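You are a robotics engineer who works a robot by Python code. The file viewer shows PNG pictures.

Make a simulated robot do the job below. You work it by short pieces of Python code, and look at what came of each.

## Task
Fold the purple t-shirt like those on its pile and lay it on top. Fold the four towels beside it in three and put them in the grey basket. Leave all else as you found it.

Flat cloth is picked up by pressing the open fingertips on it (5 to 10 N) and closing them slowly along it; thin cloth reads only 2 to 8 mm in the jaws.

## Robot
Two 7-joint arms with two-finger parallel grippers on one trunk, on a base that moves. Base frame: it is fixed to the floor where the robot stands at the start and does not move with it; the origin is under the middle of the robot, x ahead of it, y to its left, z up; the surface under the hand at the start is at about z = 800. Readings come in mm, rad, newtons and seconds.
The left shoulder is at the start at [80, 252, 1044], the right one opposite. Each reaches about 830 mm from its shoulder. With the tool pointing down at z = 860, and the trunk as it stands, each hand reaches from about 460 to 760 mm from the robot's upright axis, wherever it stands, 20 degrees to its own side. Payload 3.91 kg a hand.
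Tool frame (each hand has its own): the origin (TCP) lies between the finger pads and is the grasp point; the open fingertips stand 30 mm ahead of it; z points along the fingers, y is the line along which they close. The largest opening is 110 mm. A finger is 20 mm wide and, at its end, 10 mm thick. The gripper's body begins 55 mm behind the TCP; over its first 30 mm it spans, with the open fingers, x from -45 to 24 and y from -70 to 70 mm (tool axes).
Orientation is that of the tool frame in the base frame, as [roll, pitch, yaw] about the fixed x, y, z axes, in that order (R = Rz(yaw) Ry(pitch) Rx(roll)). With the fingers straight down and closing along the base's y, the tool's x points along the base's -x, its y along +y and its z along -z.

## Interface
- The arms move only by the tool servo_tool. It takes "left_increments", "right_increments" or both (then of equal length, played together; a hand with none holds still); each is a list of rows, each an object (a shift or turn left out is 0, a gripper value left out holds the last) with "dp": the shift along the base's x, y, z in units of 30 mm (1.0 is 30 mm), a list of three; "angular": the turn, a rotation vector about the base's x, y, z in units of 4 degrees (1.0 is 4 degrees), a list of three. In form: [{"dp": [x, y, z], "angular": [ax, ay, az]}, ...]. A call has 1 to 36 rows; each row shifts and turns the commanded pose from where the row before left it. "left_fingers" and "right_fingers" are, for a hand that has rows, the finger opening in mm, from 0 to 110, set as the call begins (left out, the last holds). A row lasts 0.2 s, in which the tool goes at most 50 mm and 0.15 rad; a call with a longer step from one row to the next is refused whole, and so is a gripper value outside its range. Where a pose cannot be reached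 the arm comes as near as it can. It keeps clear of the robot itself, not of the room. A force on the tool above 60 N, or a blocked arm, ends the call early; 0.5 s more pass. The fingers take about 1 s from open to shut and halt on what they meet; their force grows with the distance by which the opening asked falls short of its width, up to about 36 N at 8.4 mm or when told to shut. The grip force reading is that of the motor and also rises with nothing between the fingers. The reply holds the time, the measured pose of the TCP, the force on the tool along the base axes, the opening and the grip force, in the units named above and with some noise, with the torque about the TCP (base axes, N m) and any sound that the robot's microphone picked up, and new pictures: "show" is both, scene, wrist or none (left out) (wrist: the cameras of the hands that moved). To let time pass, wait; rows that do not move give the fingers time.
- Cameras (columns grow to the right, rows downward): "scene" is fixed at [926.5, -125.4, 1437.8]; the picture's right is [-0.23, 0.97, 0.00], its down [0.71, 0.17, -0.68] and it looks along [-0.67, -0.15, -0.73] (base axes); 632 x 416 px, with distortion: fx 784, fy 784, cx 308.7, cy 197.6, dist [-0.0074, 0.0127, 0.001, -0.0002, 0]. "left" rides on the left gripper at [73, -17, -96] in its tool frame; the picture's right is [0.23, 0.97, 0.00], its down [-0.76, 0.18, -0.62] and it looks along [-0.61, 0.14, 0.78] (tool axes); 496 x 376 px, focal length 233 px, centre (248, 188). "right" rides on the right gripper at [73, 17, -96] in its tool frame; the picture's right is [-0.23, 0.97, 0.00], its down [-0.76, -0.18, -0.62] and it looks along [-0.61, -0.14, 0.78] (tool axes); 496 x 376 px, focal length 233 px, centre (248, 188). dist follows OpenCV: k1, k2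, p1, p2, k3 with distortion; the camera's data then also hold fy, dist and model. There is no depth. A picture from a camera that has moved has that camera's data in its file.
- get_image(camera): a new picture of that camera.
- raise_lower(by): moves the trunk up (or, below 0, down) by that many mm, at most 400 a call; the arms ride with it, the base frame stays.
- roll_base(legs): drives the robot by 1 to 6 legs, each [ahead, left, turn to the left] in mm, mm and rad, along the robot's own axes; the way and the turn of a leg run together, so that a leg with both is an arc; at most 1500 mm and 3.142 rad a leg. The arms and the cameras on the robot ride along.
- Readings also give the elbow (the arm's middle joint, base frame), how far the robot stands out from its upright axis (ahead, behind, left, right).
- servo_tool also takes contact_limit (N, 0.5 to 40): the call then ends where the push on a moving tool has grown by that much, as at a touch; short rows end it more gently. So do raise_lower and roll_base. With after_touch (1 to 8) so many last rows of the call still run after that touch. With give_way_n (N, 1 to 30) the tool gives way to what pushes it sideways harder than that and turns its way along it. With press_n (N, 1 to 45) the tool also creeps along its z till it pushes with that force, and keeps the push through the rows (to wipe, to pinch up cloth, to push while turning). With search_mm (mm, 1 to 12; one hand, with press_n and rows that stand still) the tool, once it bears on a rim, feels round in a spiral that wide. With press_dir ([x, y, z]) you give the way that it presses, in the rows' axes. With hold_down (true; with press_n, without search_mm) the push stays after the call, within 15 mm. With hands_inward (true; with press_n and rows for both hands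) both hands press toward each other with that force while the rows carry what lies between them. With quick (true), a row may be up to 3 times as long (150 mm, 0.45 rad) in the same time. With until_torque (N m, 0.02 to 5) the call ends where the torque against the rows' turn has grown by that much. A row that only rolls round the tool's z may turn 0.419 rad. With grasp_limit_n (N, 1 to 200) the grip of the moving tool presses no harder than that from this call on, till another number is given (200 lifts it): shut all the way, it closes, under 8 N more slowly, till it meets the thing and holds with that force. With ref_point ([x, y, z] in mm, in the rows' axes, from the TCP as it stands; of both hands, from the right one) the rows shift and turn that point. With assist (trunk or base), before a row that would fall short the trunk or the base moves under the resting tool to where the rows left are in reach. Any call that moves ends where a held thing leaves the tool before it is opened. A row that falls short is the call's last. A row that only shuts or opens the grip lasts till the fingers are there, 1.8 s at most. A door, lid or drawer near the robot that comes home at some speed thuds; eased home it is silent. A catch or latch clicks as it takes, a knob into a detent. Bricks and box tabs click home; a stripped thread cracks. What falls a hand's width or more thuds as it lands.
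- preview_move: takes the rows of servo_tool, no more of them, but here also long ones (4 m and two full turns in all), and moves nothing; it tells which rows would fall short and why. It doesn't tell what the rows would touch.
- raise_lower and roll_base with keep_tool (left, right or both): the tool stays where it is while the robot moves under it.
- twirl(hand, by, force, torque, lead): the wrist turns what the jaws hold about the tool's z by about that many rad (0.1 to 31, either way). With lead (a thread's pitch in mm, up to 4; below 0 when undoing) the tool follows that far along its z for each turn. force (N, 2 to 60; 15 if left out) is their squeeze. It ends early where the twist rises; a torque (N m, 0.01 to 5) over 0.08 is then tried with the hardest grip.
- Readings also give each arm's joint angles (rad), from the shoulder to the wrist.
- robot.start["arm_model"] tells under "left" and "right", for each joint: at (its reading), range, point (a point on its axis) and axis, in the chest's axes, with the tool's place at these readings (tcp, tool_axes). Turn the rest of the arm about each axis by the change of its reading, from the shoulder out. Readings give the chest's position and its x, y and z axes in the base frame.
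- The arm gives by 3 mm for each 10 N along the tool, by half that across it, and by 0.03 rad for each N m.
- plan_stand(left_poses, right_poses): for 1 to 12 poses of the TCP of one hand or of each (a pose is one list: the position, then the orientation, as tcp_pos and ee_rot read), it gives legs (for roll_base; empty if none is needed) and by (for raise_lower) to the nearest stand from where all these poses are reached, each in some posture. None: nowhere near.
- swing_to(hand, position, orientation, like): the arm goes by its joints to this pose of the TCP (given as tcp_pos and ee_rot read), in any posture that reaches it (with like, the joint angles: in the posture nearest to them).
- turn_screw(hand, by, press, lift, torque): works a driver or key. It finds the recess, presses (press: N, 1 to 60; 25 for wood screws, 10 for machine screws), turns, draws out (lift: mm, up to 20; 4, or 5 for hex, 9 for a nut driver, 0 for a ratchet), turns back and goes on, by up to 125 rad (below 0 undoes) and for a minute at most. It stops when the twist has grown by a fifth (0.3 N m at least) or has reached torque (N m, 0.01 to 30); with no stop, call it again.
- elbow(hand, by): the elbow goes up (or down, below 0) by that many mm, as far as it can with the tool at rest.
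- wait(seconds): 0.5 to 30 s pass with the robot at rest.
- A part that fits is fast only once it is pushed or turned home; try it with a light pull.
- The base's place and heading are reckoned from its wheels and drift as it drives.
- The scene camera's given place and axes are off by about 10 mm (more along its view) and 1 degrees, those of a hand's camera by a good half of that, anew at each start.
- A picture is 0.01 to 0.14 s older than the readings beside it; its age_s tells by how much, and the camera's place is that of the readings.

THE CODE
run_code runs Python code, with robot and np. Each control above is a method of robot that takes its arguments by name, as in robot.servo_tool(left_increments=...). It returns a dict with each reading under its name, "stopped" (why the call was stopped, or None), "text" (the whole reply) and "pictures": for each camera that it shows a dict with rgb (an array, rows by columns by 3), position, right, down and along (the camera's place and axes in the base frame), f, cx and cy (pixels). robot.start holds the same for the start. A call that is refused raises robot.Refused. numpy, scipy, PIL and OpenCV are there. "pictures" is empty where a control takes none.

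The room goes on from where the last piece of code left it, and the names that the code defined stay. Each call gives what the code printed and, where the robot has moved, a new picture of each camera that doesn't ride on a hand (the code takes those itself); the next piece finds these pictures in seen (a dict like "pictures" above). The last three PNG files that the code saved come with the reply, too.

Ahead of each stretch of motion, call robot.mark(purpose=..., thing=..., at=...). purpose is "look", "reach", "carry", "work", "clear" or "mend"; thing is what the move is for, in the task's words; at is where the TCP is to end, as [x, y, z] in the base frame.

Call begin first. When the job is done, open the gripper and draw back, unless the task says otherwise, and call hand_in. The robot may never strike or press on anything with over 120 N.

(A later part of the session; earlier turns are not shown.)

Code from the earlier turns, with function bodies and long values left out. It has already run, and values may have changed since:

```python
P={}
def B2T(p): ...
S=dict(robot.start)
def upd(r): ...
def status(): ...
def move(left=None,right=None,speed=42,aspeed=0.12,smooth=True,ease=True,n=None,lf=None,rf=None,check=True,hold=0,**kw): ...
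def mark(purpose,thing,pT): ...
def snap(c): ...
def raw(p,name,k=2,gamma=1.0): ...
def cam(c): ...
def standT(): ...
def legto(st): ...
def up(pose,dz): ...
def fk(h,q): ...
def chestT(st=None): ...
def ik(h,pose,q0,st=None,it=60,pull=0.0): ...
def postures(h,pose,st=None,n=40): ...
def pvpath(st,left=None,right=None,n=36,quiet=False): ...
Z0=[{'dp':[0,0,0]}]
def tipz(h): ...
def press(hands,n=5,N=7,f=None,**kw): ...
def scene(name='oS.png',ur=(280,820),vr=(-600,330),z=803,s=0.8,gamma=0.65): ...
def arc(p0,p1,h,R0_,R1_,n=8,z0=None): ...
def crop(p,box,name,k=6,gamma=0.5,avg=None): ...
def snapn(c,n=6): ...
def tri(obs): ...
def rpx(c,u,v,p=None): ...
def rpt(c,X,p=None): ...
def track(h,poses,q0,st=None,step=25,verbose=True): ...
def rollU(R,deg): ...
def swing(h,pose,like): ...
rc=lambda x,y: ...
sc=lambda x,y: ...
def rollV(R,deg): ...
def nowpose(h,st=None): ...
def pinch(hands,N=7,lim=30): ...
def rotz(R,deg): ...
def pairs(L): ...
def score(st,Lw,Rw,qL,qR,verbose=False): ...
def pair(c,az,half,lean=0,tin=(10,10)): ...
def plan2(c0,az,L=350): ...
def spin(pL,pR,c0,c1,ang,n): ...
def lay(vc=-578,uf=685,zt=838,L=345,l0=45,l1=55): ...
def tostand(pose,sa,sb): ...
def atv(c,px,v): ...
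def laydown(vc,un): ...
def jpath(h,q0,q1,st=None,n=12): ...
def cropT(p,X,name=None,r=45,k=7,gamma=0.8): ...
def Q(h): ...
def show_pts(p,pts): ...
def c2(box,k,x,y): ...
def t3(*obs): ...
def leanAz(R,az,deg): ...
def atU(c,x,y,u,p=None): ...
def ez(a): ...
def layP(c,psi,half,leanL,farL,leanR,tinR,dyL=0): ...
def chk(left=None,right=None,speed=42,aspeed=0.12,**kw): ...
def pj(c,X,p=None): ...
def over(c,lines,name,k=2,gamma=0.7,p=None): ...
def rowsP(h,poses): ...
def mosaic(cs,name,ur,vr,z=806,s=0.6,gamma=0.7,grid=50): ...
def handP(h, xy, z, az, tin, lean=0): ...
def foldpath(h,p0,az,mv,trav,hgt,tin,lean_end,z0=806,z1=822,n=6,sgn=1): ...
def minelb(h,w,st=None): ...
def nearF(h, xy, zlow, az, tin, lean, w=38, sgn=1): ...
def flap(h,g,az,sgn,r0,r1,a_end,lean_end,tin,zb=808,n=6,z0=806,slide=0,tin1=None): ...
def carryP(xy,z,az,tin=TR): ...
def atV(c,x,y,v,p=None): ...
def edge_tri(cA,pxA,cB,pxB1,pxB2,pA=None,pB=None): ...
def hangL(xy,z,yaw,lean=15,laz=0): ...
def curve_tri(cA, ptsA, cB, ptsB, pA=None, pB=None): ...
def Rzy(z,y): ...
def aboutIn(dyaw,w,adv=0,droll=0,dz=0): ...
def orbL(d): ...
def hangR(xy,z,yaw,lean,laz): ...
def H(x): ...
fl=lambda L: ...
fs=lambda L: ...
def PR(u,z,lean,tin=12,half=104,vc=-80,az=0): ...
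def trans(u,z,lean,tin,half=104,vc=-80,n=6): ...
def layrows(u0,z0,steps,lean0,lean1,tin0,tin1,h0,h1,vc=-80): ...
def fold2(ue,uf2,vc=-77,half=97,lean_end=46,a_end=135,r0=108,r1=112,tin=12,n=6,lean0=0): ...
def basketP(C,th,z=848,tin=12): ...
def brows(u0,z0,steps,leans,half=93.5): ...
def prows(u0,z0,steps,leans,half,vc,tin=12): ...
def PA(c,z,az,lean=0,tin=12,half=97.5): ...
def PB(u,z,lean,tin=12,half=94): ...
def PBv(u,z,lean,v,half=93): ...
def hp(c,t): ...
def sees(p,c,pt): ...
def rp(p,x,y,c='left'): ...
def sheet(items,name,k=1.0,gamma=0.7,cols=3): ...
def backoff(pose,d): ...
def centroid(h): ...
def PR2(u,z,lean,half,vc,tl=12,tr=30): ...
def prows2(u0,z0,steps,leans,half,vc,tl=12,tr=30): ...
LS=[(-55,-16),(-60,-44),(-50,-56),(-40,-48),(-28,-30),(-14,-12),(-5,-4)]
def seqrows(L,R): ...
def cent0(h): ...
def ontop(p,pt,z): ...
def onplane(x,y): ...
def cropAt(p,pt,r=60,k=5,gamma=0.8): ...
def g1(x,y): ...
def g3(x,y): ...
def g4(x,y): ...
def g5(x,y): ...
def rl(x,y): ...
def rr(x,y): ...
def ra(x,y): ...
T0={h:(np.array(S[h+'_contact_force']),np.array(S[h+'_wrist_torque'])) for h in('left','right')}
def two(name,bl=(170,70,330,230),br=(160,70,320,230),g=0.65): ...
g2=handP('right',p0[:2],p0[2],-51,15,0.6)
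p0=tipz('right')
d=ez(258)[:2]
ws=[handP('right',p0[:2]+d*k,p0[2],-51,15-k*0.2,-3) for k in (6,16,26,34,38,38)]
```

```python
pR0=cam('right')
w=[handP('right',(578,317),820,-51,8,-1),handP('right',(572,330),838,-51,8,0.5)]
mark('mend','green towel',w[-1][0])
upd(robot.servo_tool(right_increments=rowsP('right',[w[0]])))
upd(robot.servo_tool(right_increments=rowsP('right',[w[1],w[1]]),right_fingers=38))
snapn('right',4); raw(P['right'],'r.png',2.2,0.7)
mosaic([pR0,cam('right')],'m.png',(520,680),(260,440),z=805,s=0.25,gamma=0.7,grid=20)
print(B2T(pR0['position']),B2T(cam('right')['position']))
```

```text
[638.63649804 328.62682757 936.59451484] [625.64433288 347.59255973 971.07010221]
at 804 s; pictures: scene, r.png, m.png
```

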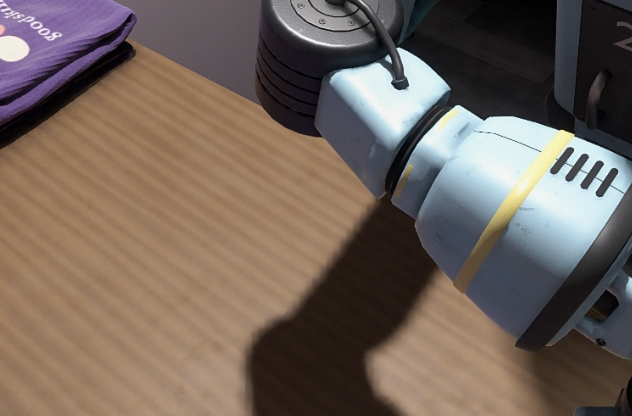

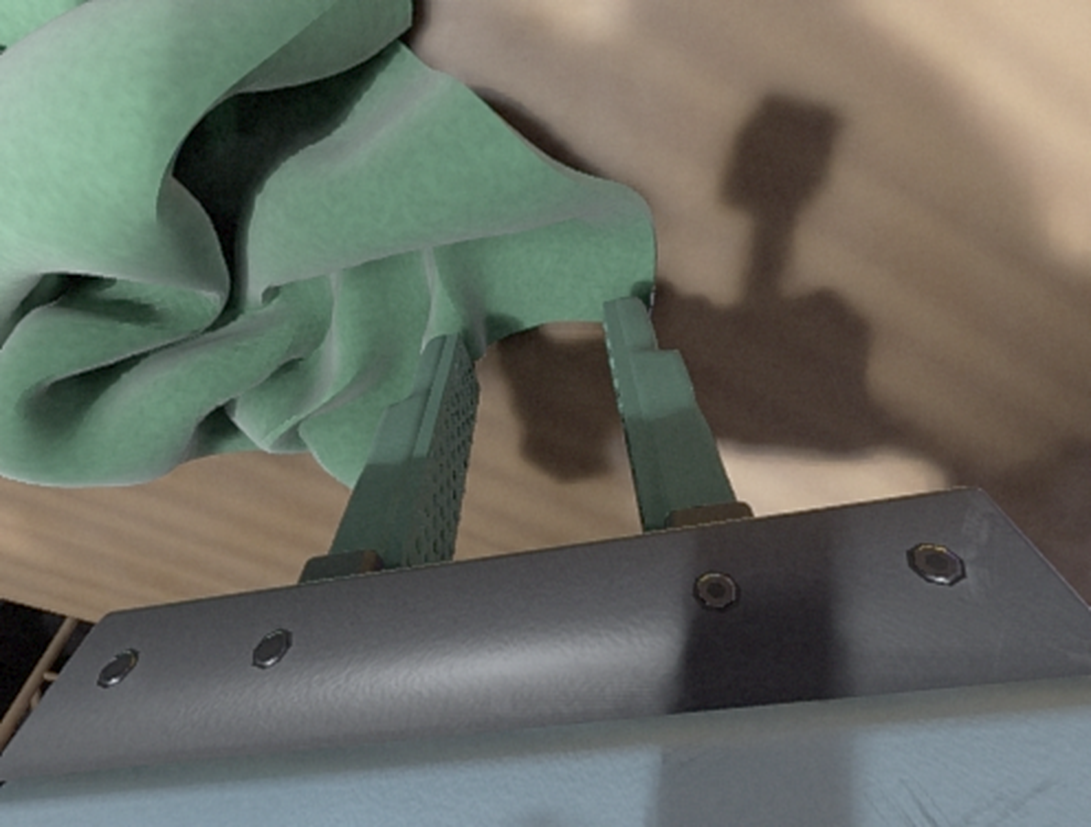

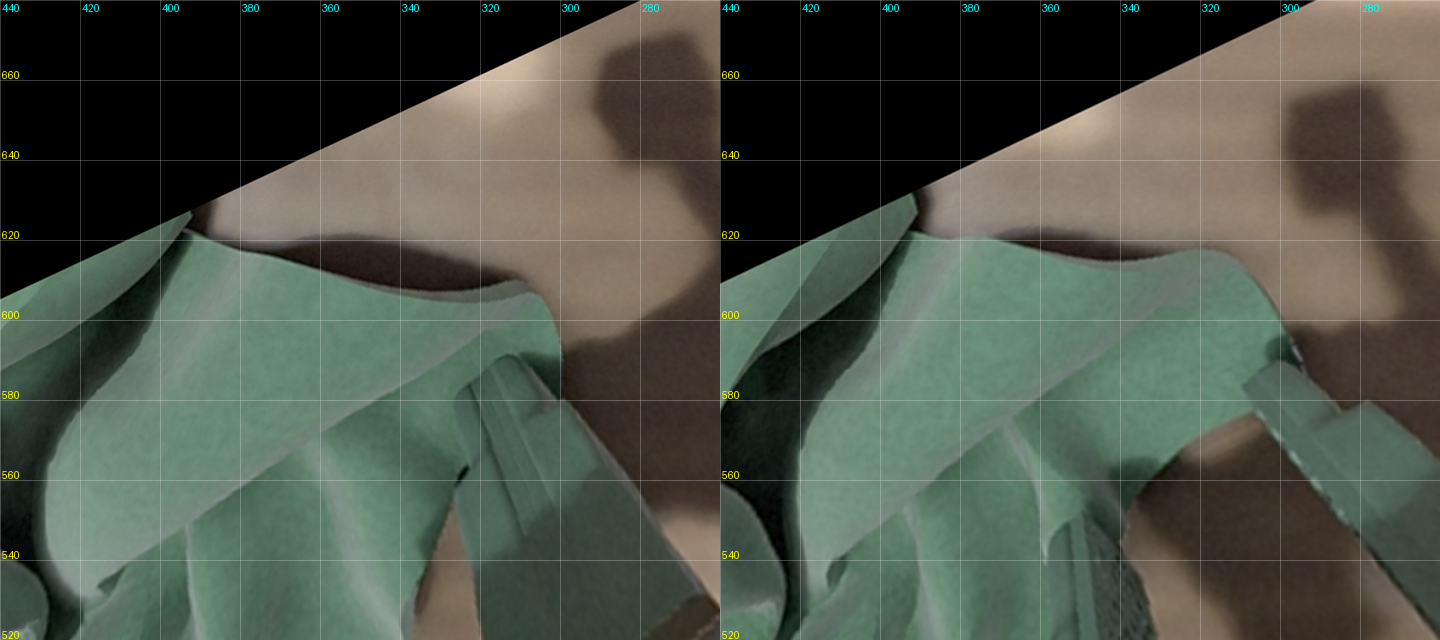

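```python
gR=handP('right',(586.5,330),811,-58,7,0.5)
mark('mend','green towel',gR[0])
move(None,[up(gR,20),gR],rf=35,n=4)
T0['right']=(np.array(S['right_contact_force']),np.array(S['right_wrist_torque'])); print(T0['right'])
snapn('right',4); crop(P['right'],(140,50,340,220),'c.png',5.5,0.7)
```

```text
(array([-0.1,  0.2, -0.1]), array([0., 0., 0.]))
at 805 s; pictures: scene, c.png
```

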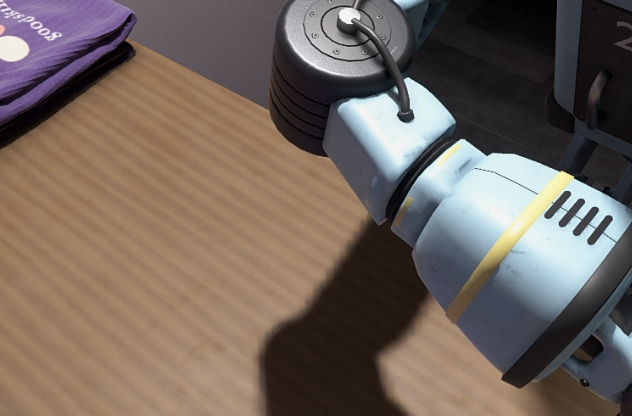

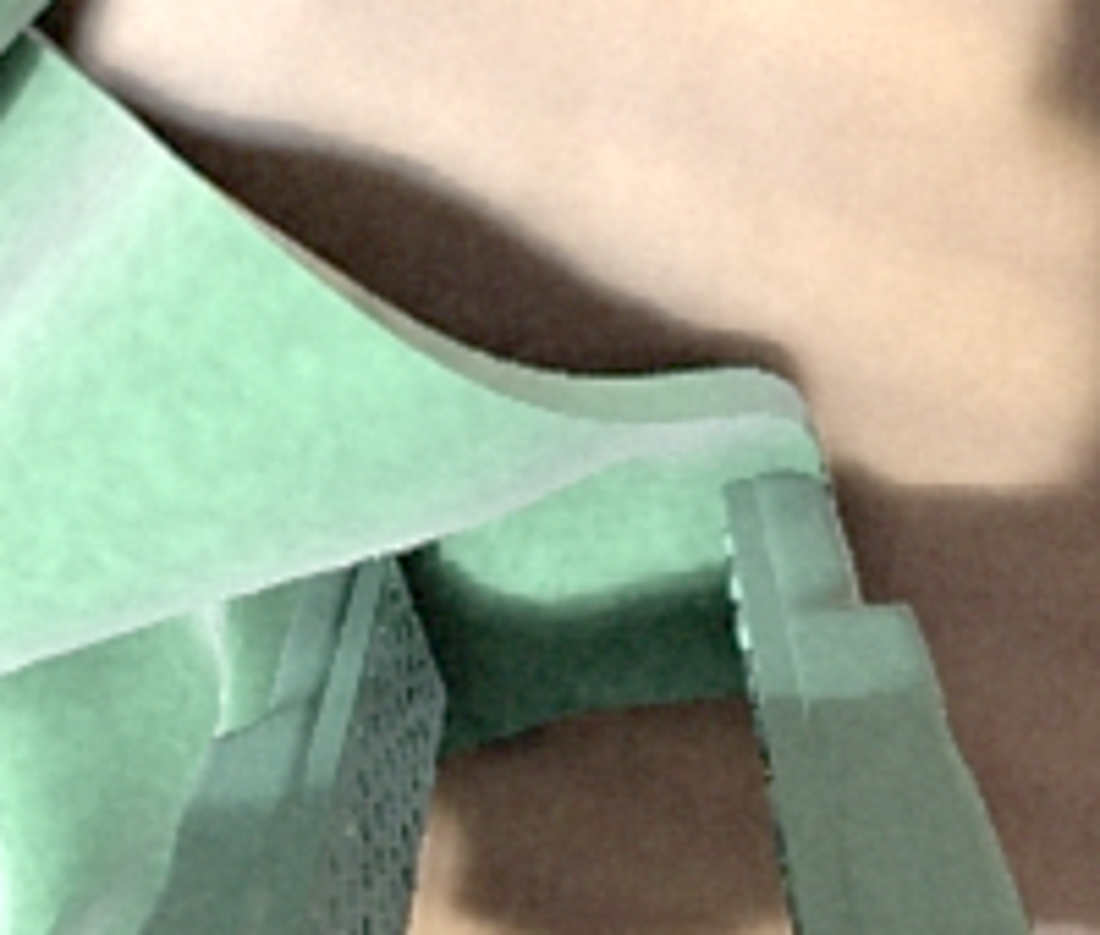

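```python
press(['right'],n=4,N=9); print(cent0('right'))
snapn('right',4); crop(P['right'],(140,50,340,220),'c.png',5.5,0.7)
```

```text
press None [('right', array([586.4, 330.6, 805.4]), array([-1. , -2.1,  9.9]), 35.0, 0.1)]
('y', np.float64(-9.1), 'T', array([-12.1,   3.2,   0. ]), 'F', array([-0.8, -2.2, 10. ]))
at 806 s; pictures: scene, c.png
```

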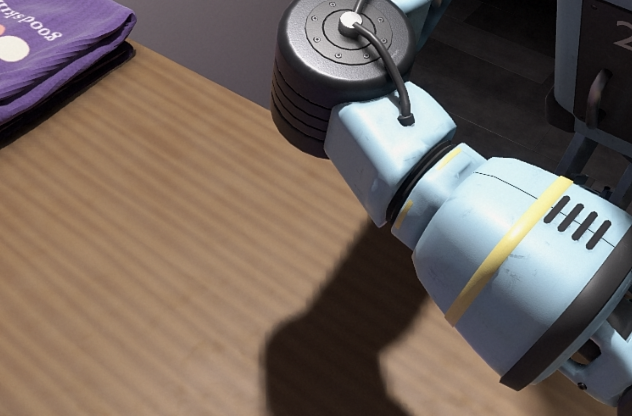

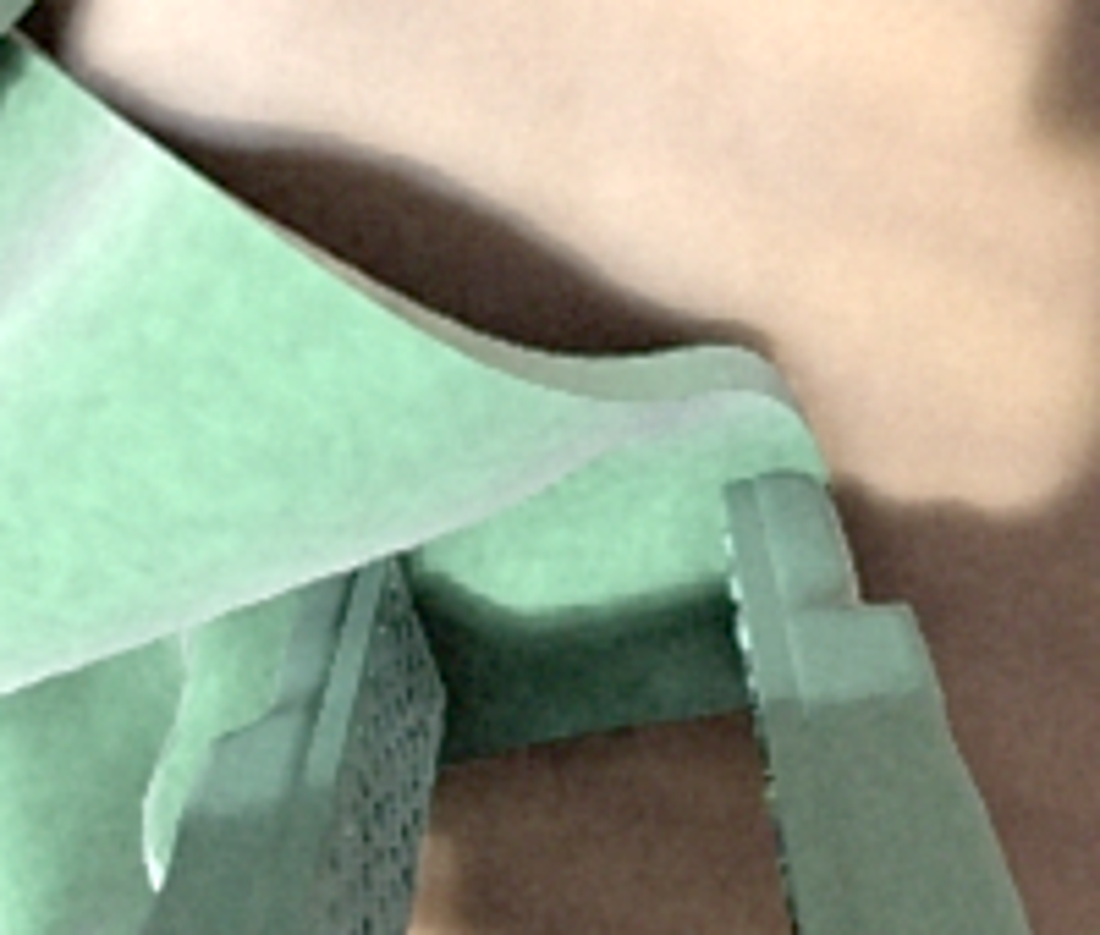

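```python
press(['right'],n=6,N=9,f=0,grasp_limit_n=200)
snapn('right',4); crop(P['right'],(140,50,340,220),'c.png',5.5,0.7)
```

```text
press None [('right', array([586.2, 331.6, 805.3]), array([-1. ,  1. , 10.5]), 4.1, 35.6)]
at 809 s; pictures: scene, c.png
```

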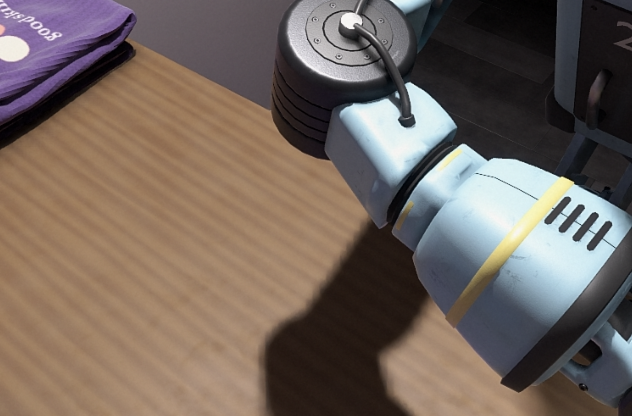

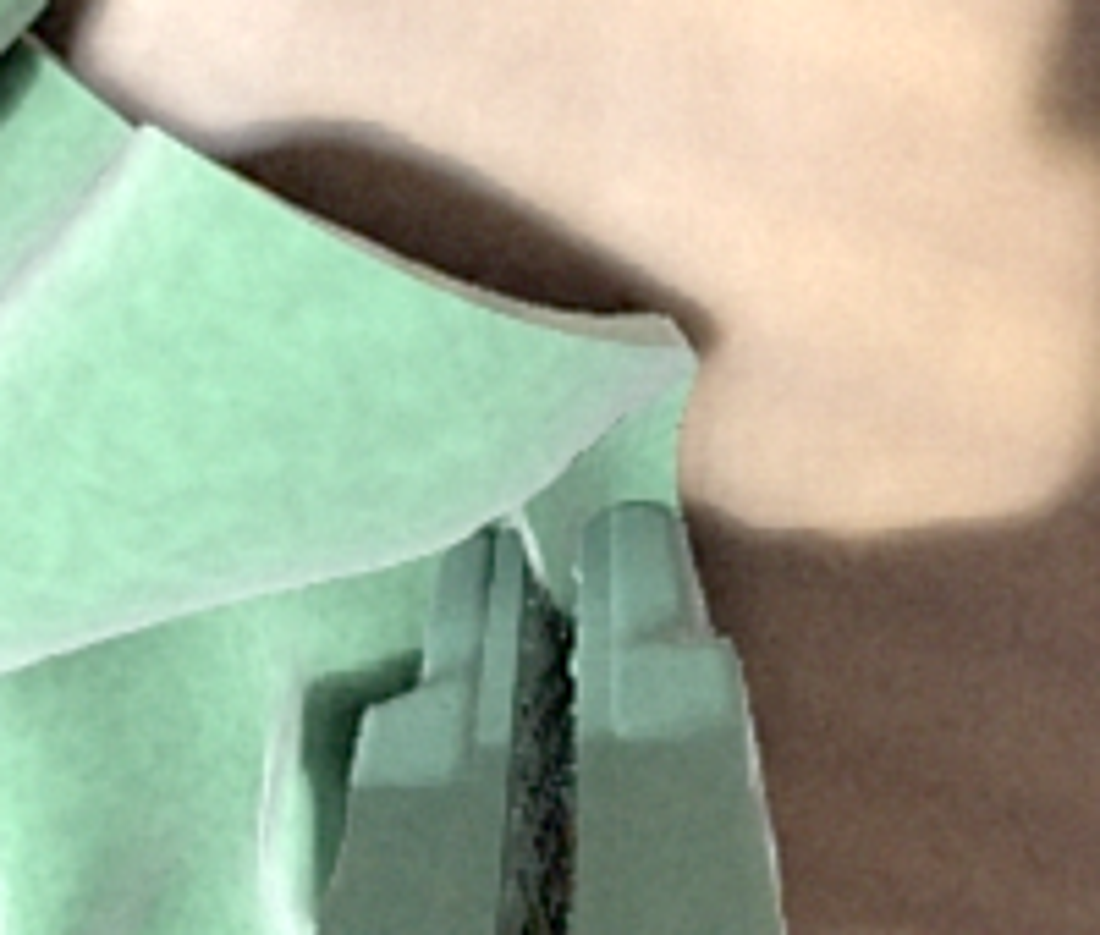

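```python
wL=[handP('left',(598,500),870,110,-18,0),handP('left',(610,478),985,48,10,2)]
wR=[handP('right',(595,320),865,-46,9,0),handP('right',(608,268),985,-20,12,2)]
print(chk(wL,wR,speed=36,aspeed=0.13))
mark('work','green towel',wL[-1][0])
move(wL,wR,speed=36,aspeed=0.13)
status()
for c in ('left','right'): snap(c)
raw(P['left'],'l.png',2,0.7); raw(P['right'],'r.png',2,0.7)
```

```text
every row is in reach
t 812.5 stopped None base [215.3, 147.4, -0.41] trunk [-406.0, 108.0] out [540.0, 290.0, 590.0, 360.0]
left T [ 606.2  480.9 1014.3] F [ 0.1  0.  -0.7] w 2.8 g 36.1 q [2.128, 1.03, -1.51, 2.054, -1.538, 1.517, 0.295] elb [ 395.  745. 1166.]
right T [ 605.5  261.2 1010. ] F [-0.3  0.1 -0.7] w 4.1 g 36.2 q [2.138, 0.236, -1.545, 1.712, -1.546, 1.415, 0.265] elb [ 528.  -77. 1181.]
at 813 s; pictures: scene, l.png, r.png
```

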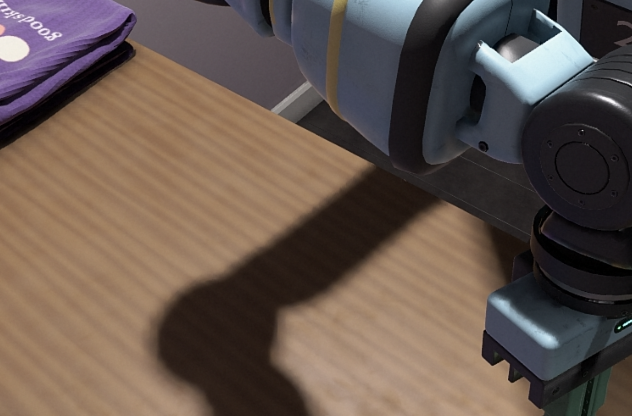

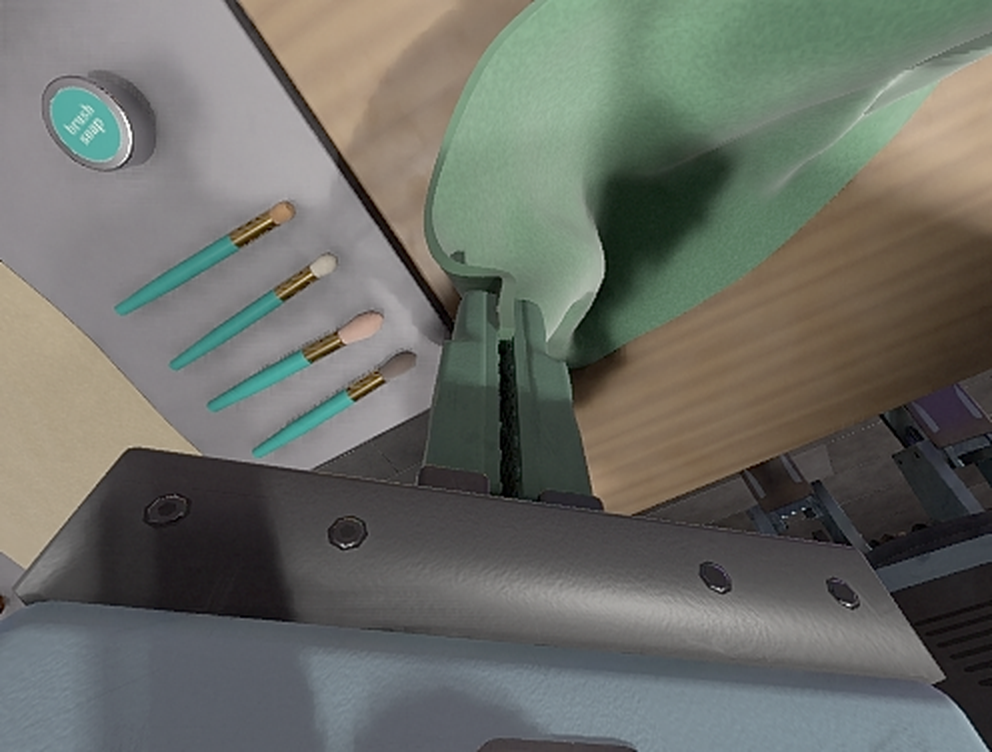

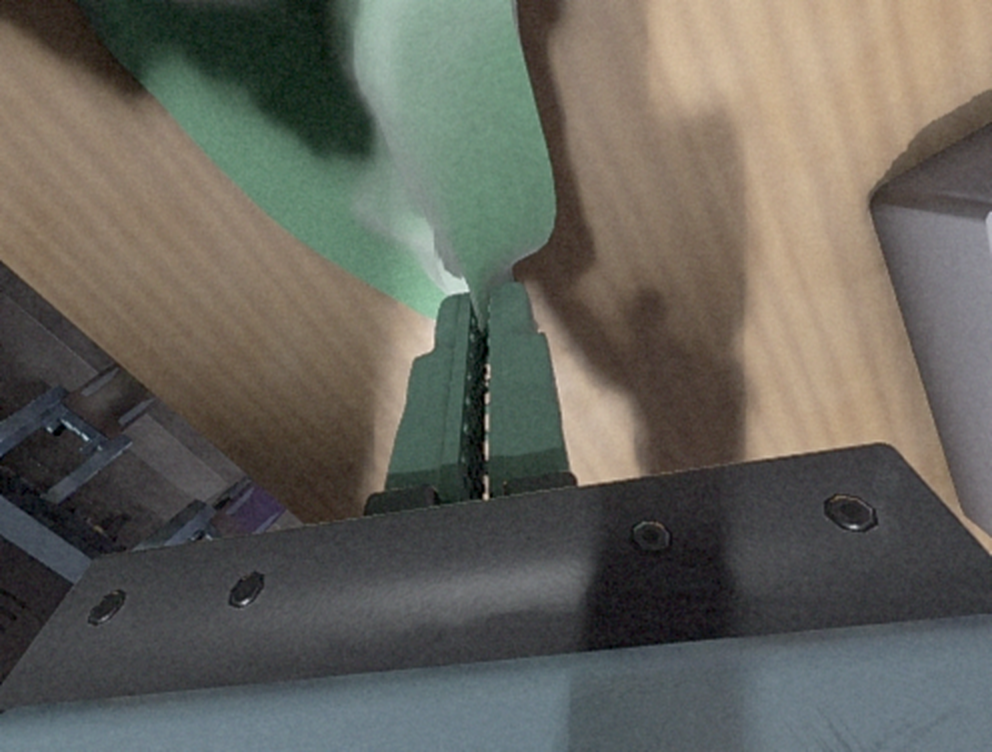

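```python
wL=[handP('left',(585,462),1035,20,22,2),handP('left',(540,445),1070,0,30,2)]
wR=[handP('right',(580,185),1035,-8,12,2),handP('right',(540,125),1070,0,12,2)]
print(chk(wL,wR,speed=32,aspeed=0.12))
stH=(85,-10,0)
for h,w,i in (('left',wL,0),('right',wR,1)):
    o=track(h,[nowpose(h)]+w,Q(h),verbose=False); q=o[-1][0]
    t2=(w[-1][0]+[stH[0]-139,stH[1]-221,0],w[-1][1]); print(h,t2[0].round(0))
    track(h,[t2,PR2(420,1040,0,163,54,32,12)[i],PR2(560,930,0,163,54,32,12)[i],PR2(672,830,2,163,54,32,12)[i]],q,stH)
```

```text
every row is in reach
left [ 485.  229. 1096.]
  [ 2.13  1.21 -1.3   2.13 -1.07  1.41 -0.61] err 0 elb [ 287.  546. 1166.] wr [ 479.  324. 1260.]
  [ 2.07  1.4  -1.3   2.36 -1.03  1.31 -0.59] err 0 elb [ 231.  567. 1155.] wr [ 420.  334. 1227.]
  [ 1.87  1.1  -1.46  1.89 -1.23  1.19 -0.88] err 0 elb [ 320.  528. 1120.] wr [ 560.  334. 1117.]
  [ 1.74  0.79 -1.49  1.32 -1.23  1.12 -1.21] err 0 elb [ 390.  461. 1073.] wr [ 666.  334. 1017.]
right [ 485. -112. 1099.]
  [ 2.24  0.68 -1.35  2.08 -1.26  1.58 -0.12] err 0 elb [ 417. -445. 1209.] wr [ 479. -152. 1285.]
  [ 2.21  0.73 -1.36  2.31 -1.25  1.51  0.06] err 0 elb [ 410. -458. 1200.] wr [ 420. -155. 1255.]
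  [ 1.99  0.64 -1.52  1.88 -1.52  1.41 -0.34] err 0 elb [ 431. -435. 1135.] wr [ 560. -155. 1145.]
  [ 1.85  0.45 -1.58  1.35 -1.61  1.26 -0.69] err 0 elb [ 454. -377. 1087.] wr [ 665. -155. 1045.]
at 813 s; pictures: scene
```

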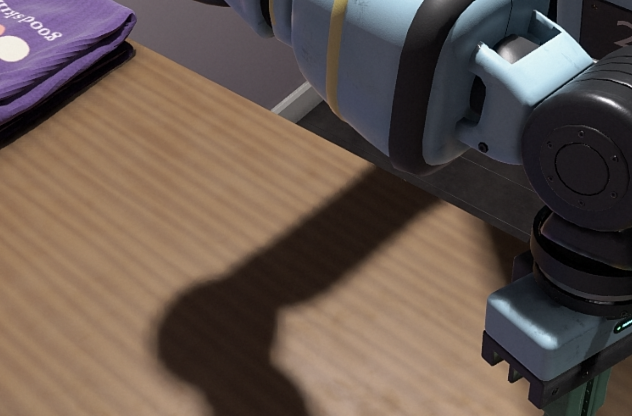

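```python
mark('work','green towel',wL[-1][0])
move(wL,wR,speed=32,aspeed=0.12)
status()
mark('carry','green towel',(485,229,1096))
upd(robot.roll_base(legs=[legto(stH)])); print(S['stopped'],standT())
status(); print(tipz('left'),tipz('right'))
for c in ('left','right','scene'): snap(c)
sheet([('left',S['time_s']),('right',S['time_s'])],'c.png',1.5,0.7,2); raw(P['scene'],'s.png',2,0.6)
```

```text
t 815.5 stopped None base [215.4, 147.4, -0.41] trunk [-406.0, 108.0] out [460.0, 290.0, 630.0, 510.0]
left T [ 539.1  459.  1096.4] F [ 0.3 -0.4 -0.4] w 2.8 g 36.1 q [2.133, 1.215, -1.304, 2.136, -1.068, 1.403, -0.602] elb [ 340.  777. 1167.]
right T [ 538.7  118.4 1099.4] F [-0.2  0.6 -0.6] w 4.1 g 35.8 q [2.241, 0.679, -1.353, 2.084, -1.262, 1.574, -0.113] elb [ 471. -214. 1209.]
None (np.float64(87.34931878129026), np.float64(-15.560093458733895), np.float64(0.295209297201659))
t 818.5 stopped None base [73.9, -49.1, -0.405] trunk [-407.0, 108.0] out [460.0, 290.0, 620.0, 510.0]
left T [ 486.   224.3 1096.5] F [ 0.3 -0.3 -0.6] w 2.8 g 36.1 q [2.133, 1.213, -1.302, 2.133, -1.068, 1.405, -0.607] elb [ 287.  541. 1167.]
right T [ 486.3 -116.9 1099.2] F [-0.1  0.3 -0.6] w 4.1 g 35.8 q [2.239, 0.677, -1.353, 2.084, -1.264, 1.574, -0.113] elb [ 419. -449. 1209.]
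[ 486.96623538  209.31520038 1070.51999418] [ 487.46581732 -110.57736441 1069.88833021]
at 819 s; pictures: scene, c.png, s.png
```

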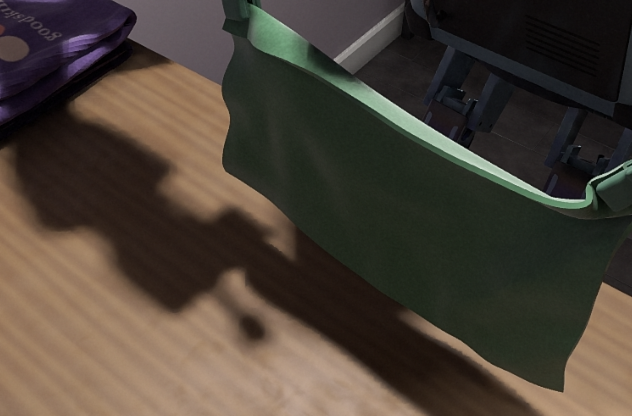

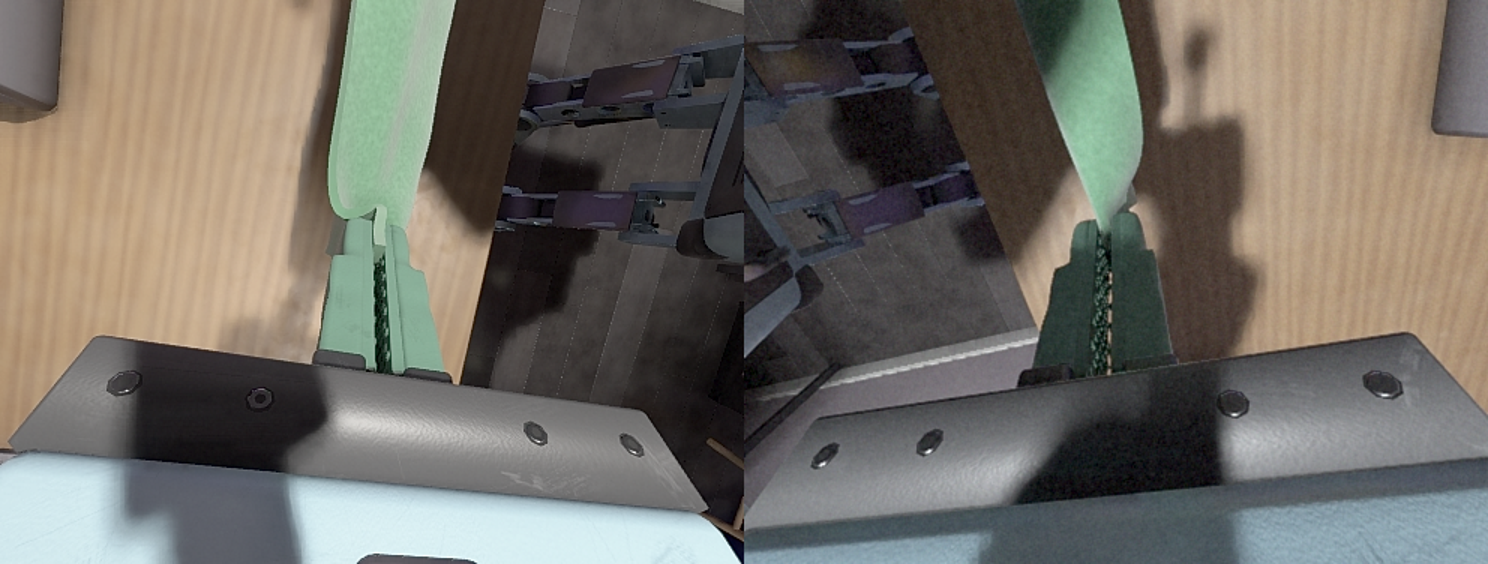

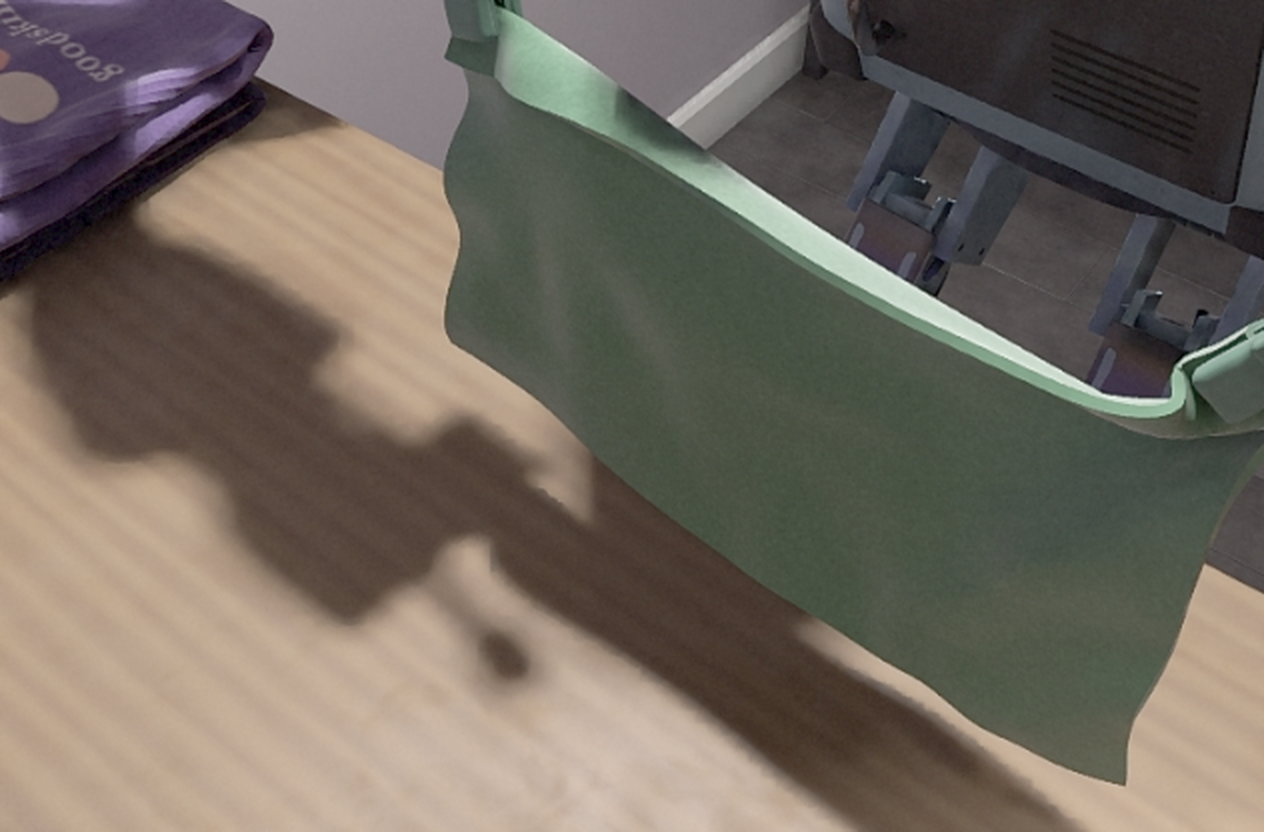

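```python
for x,y in [(447,338),(1126,785),(780,597)]: print([atU('scene',x/2,y/2,u) for u in (475,485,495)])
a_,b_=PR2(420,1040,-2,163,54,32,12)
print(chk([a_],[b_],speed=20))
mark('work','green towel',a_[0])
move([a_],[b_],speed=20,aspeed=0.06,hold=2)
status(); print(tipz('left'),tipz('right'))
snap('scene'); raw(P['scene'],'s.png',2,0.6)
LS2=[(-du,dz) for du,dz in LS]
rows,L_,R_=prows2(420,1040,LS2,[-2,-3,-3,-2,-1,0,0],163,54,32,12)
print(robot.preview_move(**rows)['text'])
```

```text
[array([ 475., -162.,  853.]), array([ 485., -152.,  867.]), array([ 495., -142.,  881.])]
[array([475., 232., 814.]), array([485., 233., 829.]), array([495., 233., 844.])]
[array([475.,  51., 802.]), array([485.,  56., 817.]), array([495.,  61., 833.])]
every row is in reach
t 822.3 stopped None base [73.9, -49.2, -0.405] trunk [-407.0, 108.0] out [410.0, 290.0, 640.0, 520.0]
left T [ 420.9  232.8 1064.9] F [ 0.4 -0.8 -0.2] w 2.8 g 36.1 q [2.053, 1.398, -1.292, 2.34, -1.012, 1.333, -0.602] elb [ 230.  562. 1154.]
right T [ 420.5 -114.5 1068.7] F [-0.2  1.1 -0.4] w 4.1 g 36.2 q [2.197, 0.703, -1.347, 2.292, -1.23, 1.522, 0.063] elb [ 417. -457. 1197.]
[ 420.13487462  216.83403391 1039.53126279] [ 419.55406102 -108.37104642 1039.35085971]
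every row is in reach
at 823 s; pictures: scene, s.png
```

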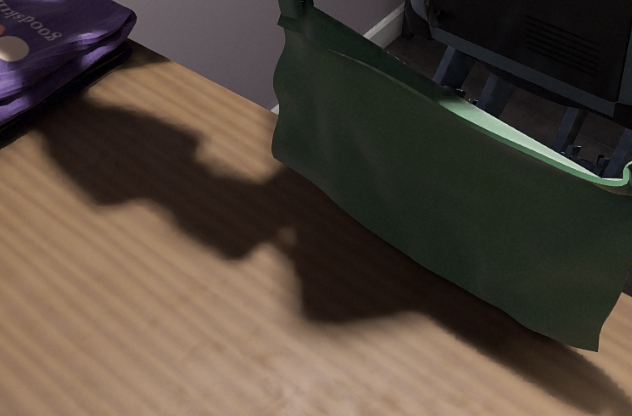

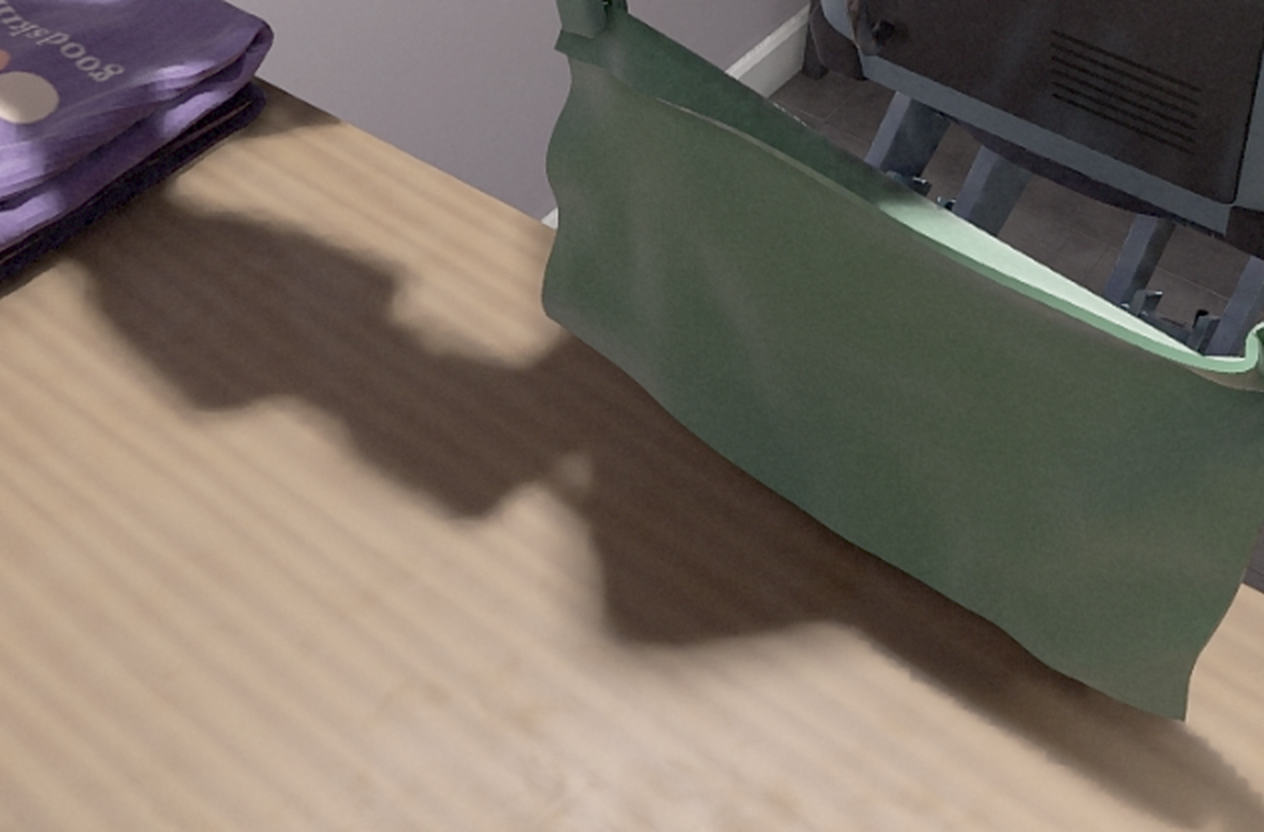

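```python
LS2=[(55,-10),(60,-44),(50,-58),(40,-51),(28,-31),(14,-12),(5,-4)]
rows,L_,R_=prows2(420,1040,LS2,[-2,-3,-3,-2,-1,0,0],162.5,54,32,12)
mark('work','green towel',L_[-1][0])
upd(robot.servo_tool(**rows,quick=True)); print(S['stopped'])
status(); print(tipz('left'),tipz('right'))
for c in ('left','right','scene'): snap(c)
sheet([('left',S['time_s']),('right',S['time_s'])],'c.png',1.5,0.7,2); raw(P['scene'],'s.png',2,0.6)
mosaic([cam('left'),cam('right'),cam('scene')],'m.png',(420,760),(-200,300),z=805,s=1.0,gamma=0.6)
```

```text
None
t 824.7 stopped None base [73.8, -49.2, -0.405] trunk [-407.0, 108.0] out [650.0, 290.0, 530.0, 430.0]
left T [672.2 232.3 855.7] F [ 0.2 -1.7 -0.1] w 2.8 g 36.2 q [1.733, 0.775, -1.473, 1.274, -1.21, 1.175, -1.225] elb [ 394.  451. 1072.]
right T [ 673.2 -114.8  859.6] F [-0.3  2.3 -0.3] w 4.1 g 36.6 q [1.833, 0.424, -1.559, 1.3, -1.58, 1.297, -0.703] elb [ 459. -373. 1084.]
[672.06225002 216.43044722 830.25069059] [ 673.07920304 -108.32048227  830.30402579]
at 825 s; pictures: scene, c.png, s.png, m.png
```

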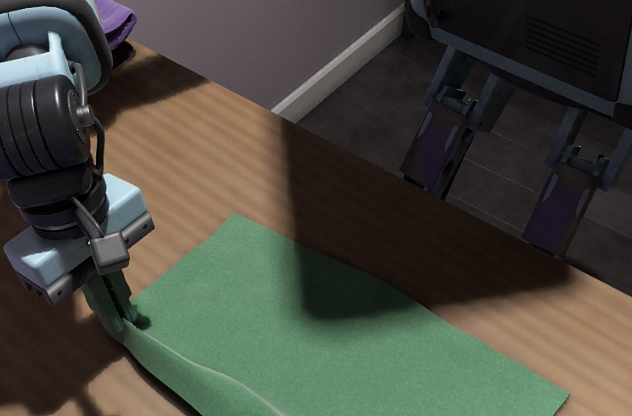

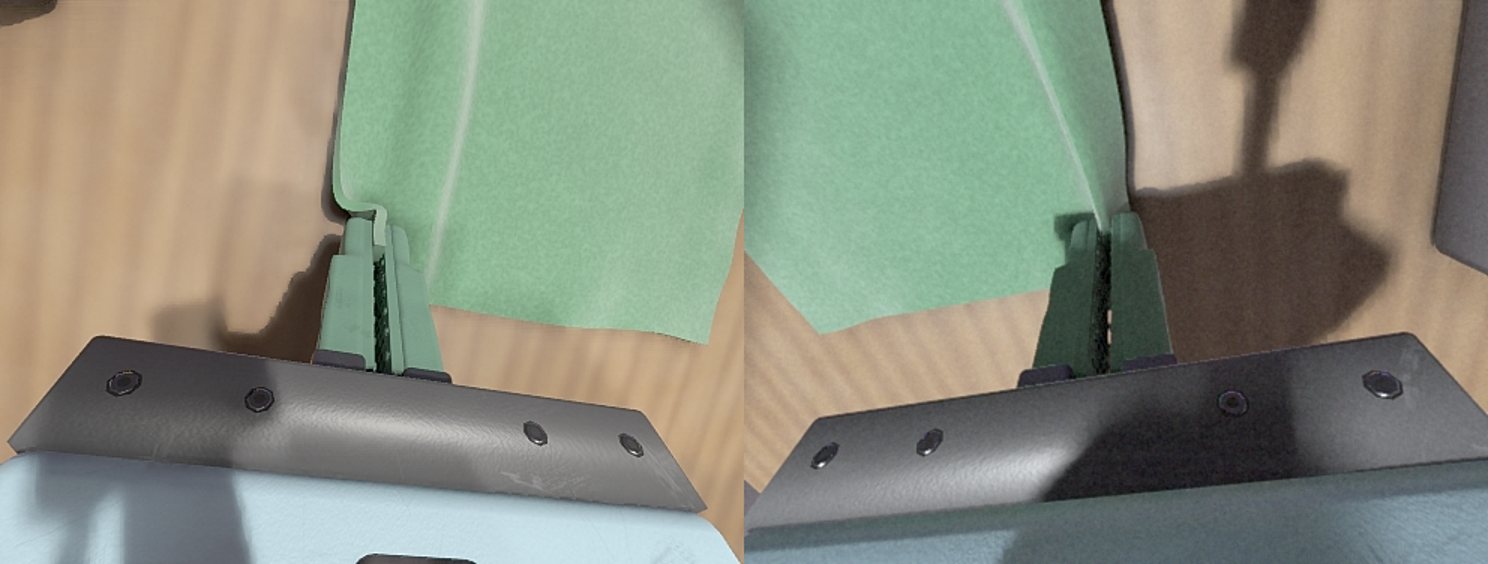

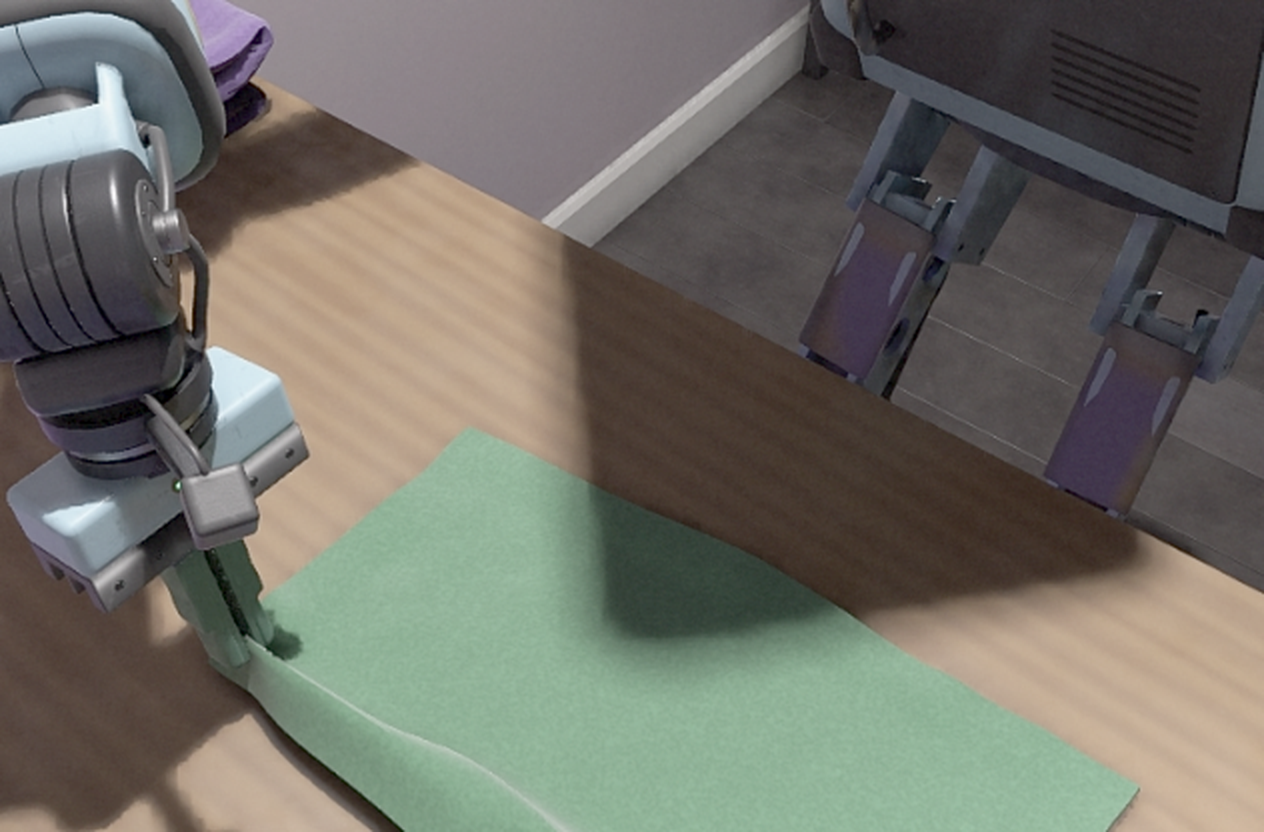

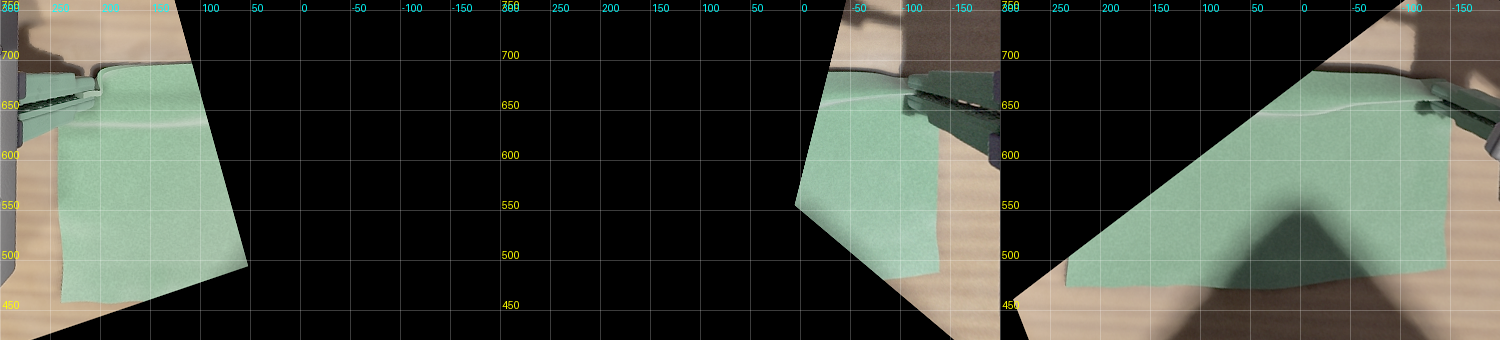

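```python
a1=handP('left',(681,215),826,0,32,0); b1=handP('right',(692,-108),826,0,12,0)
upd(robot.servo_tool(**seqrows([a1],[b1])))
mark('clear','green towel',(660,215,900))
a2=handP('left',(680,215),850,2,28,0); b2=handP('right',(692,-108),850,2,12,0)
upd(robot.servo_tool(**seqrows([a1]*3+[a2],[b1]*3+[b2]),left_fingers=38,right_fingers=38))
for c in ('left','right','scene'): snap(c)
sheet([('left',S['time_s']),('right',S['time_s'])],'c.png',1.5,0.7,2)
mosaic([cam('left'),cam('right'),cam('scene')],'m.png',(420,760),(-200,300),z=805,s=1.0,gamma=0.6)
```

```text
at 827 s; pictures: scene, c.png, m.png
```

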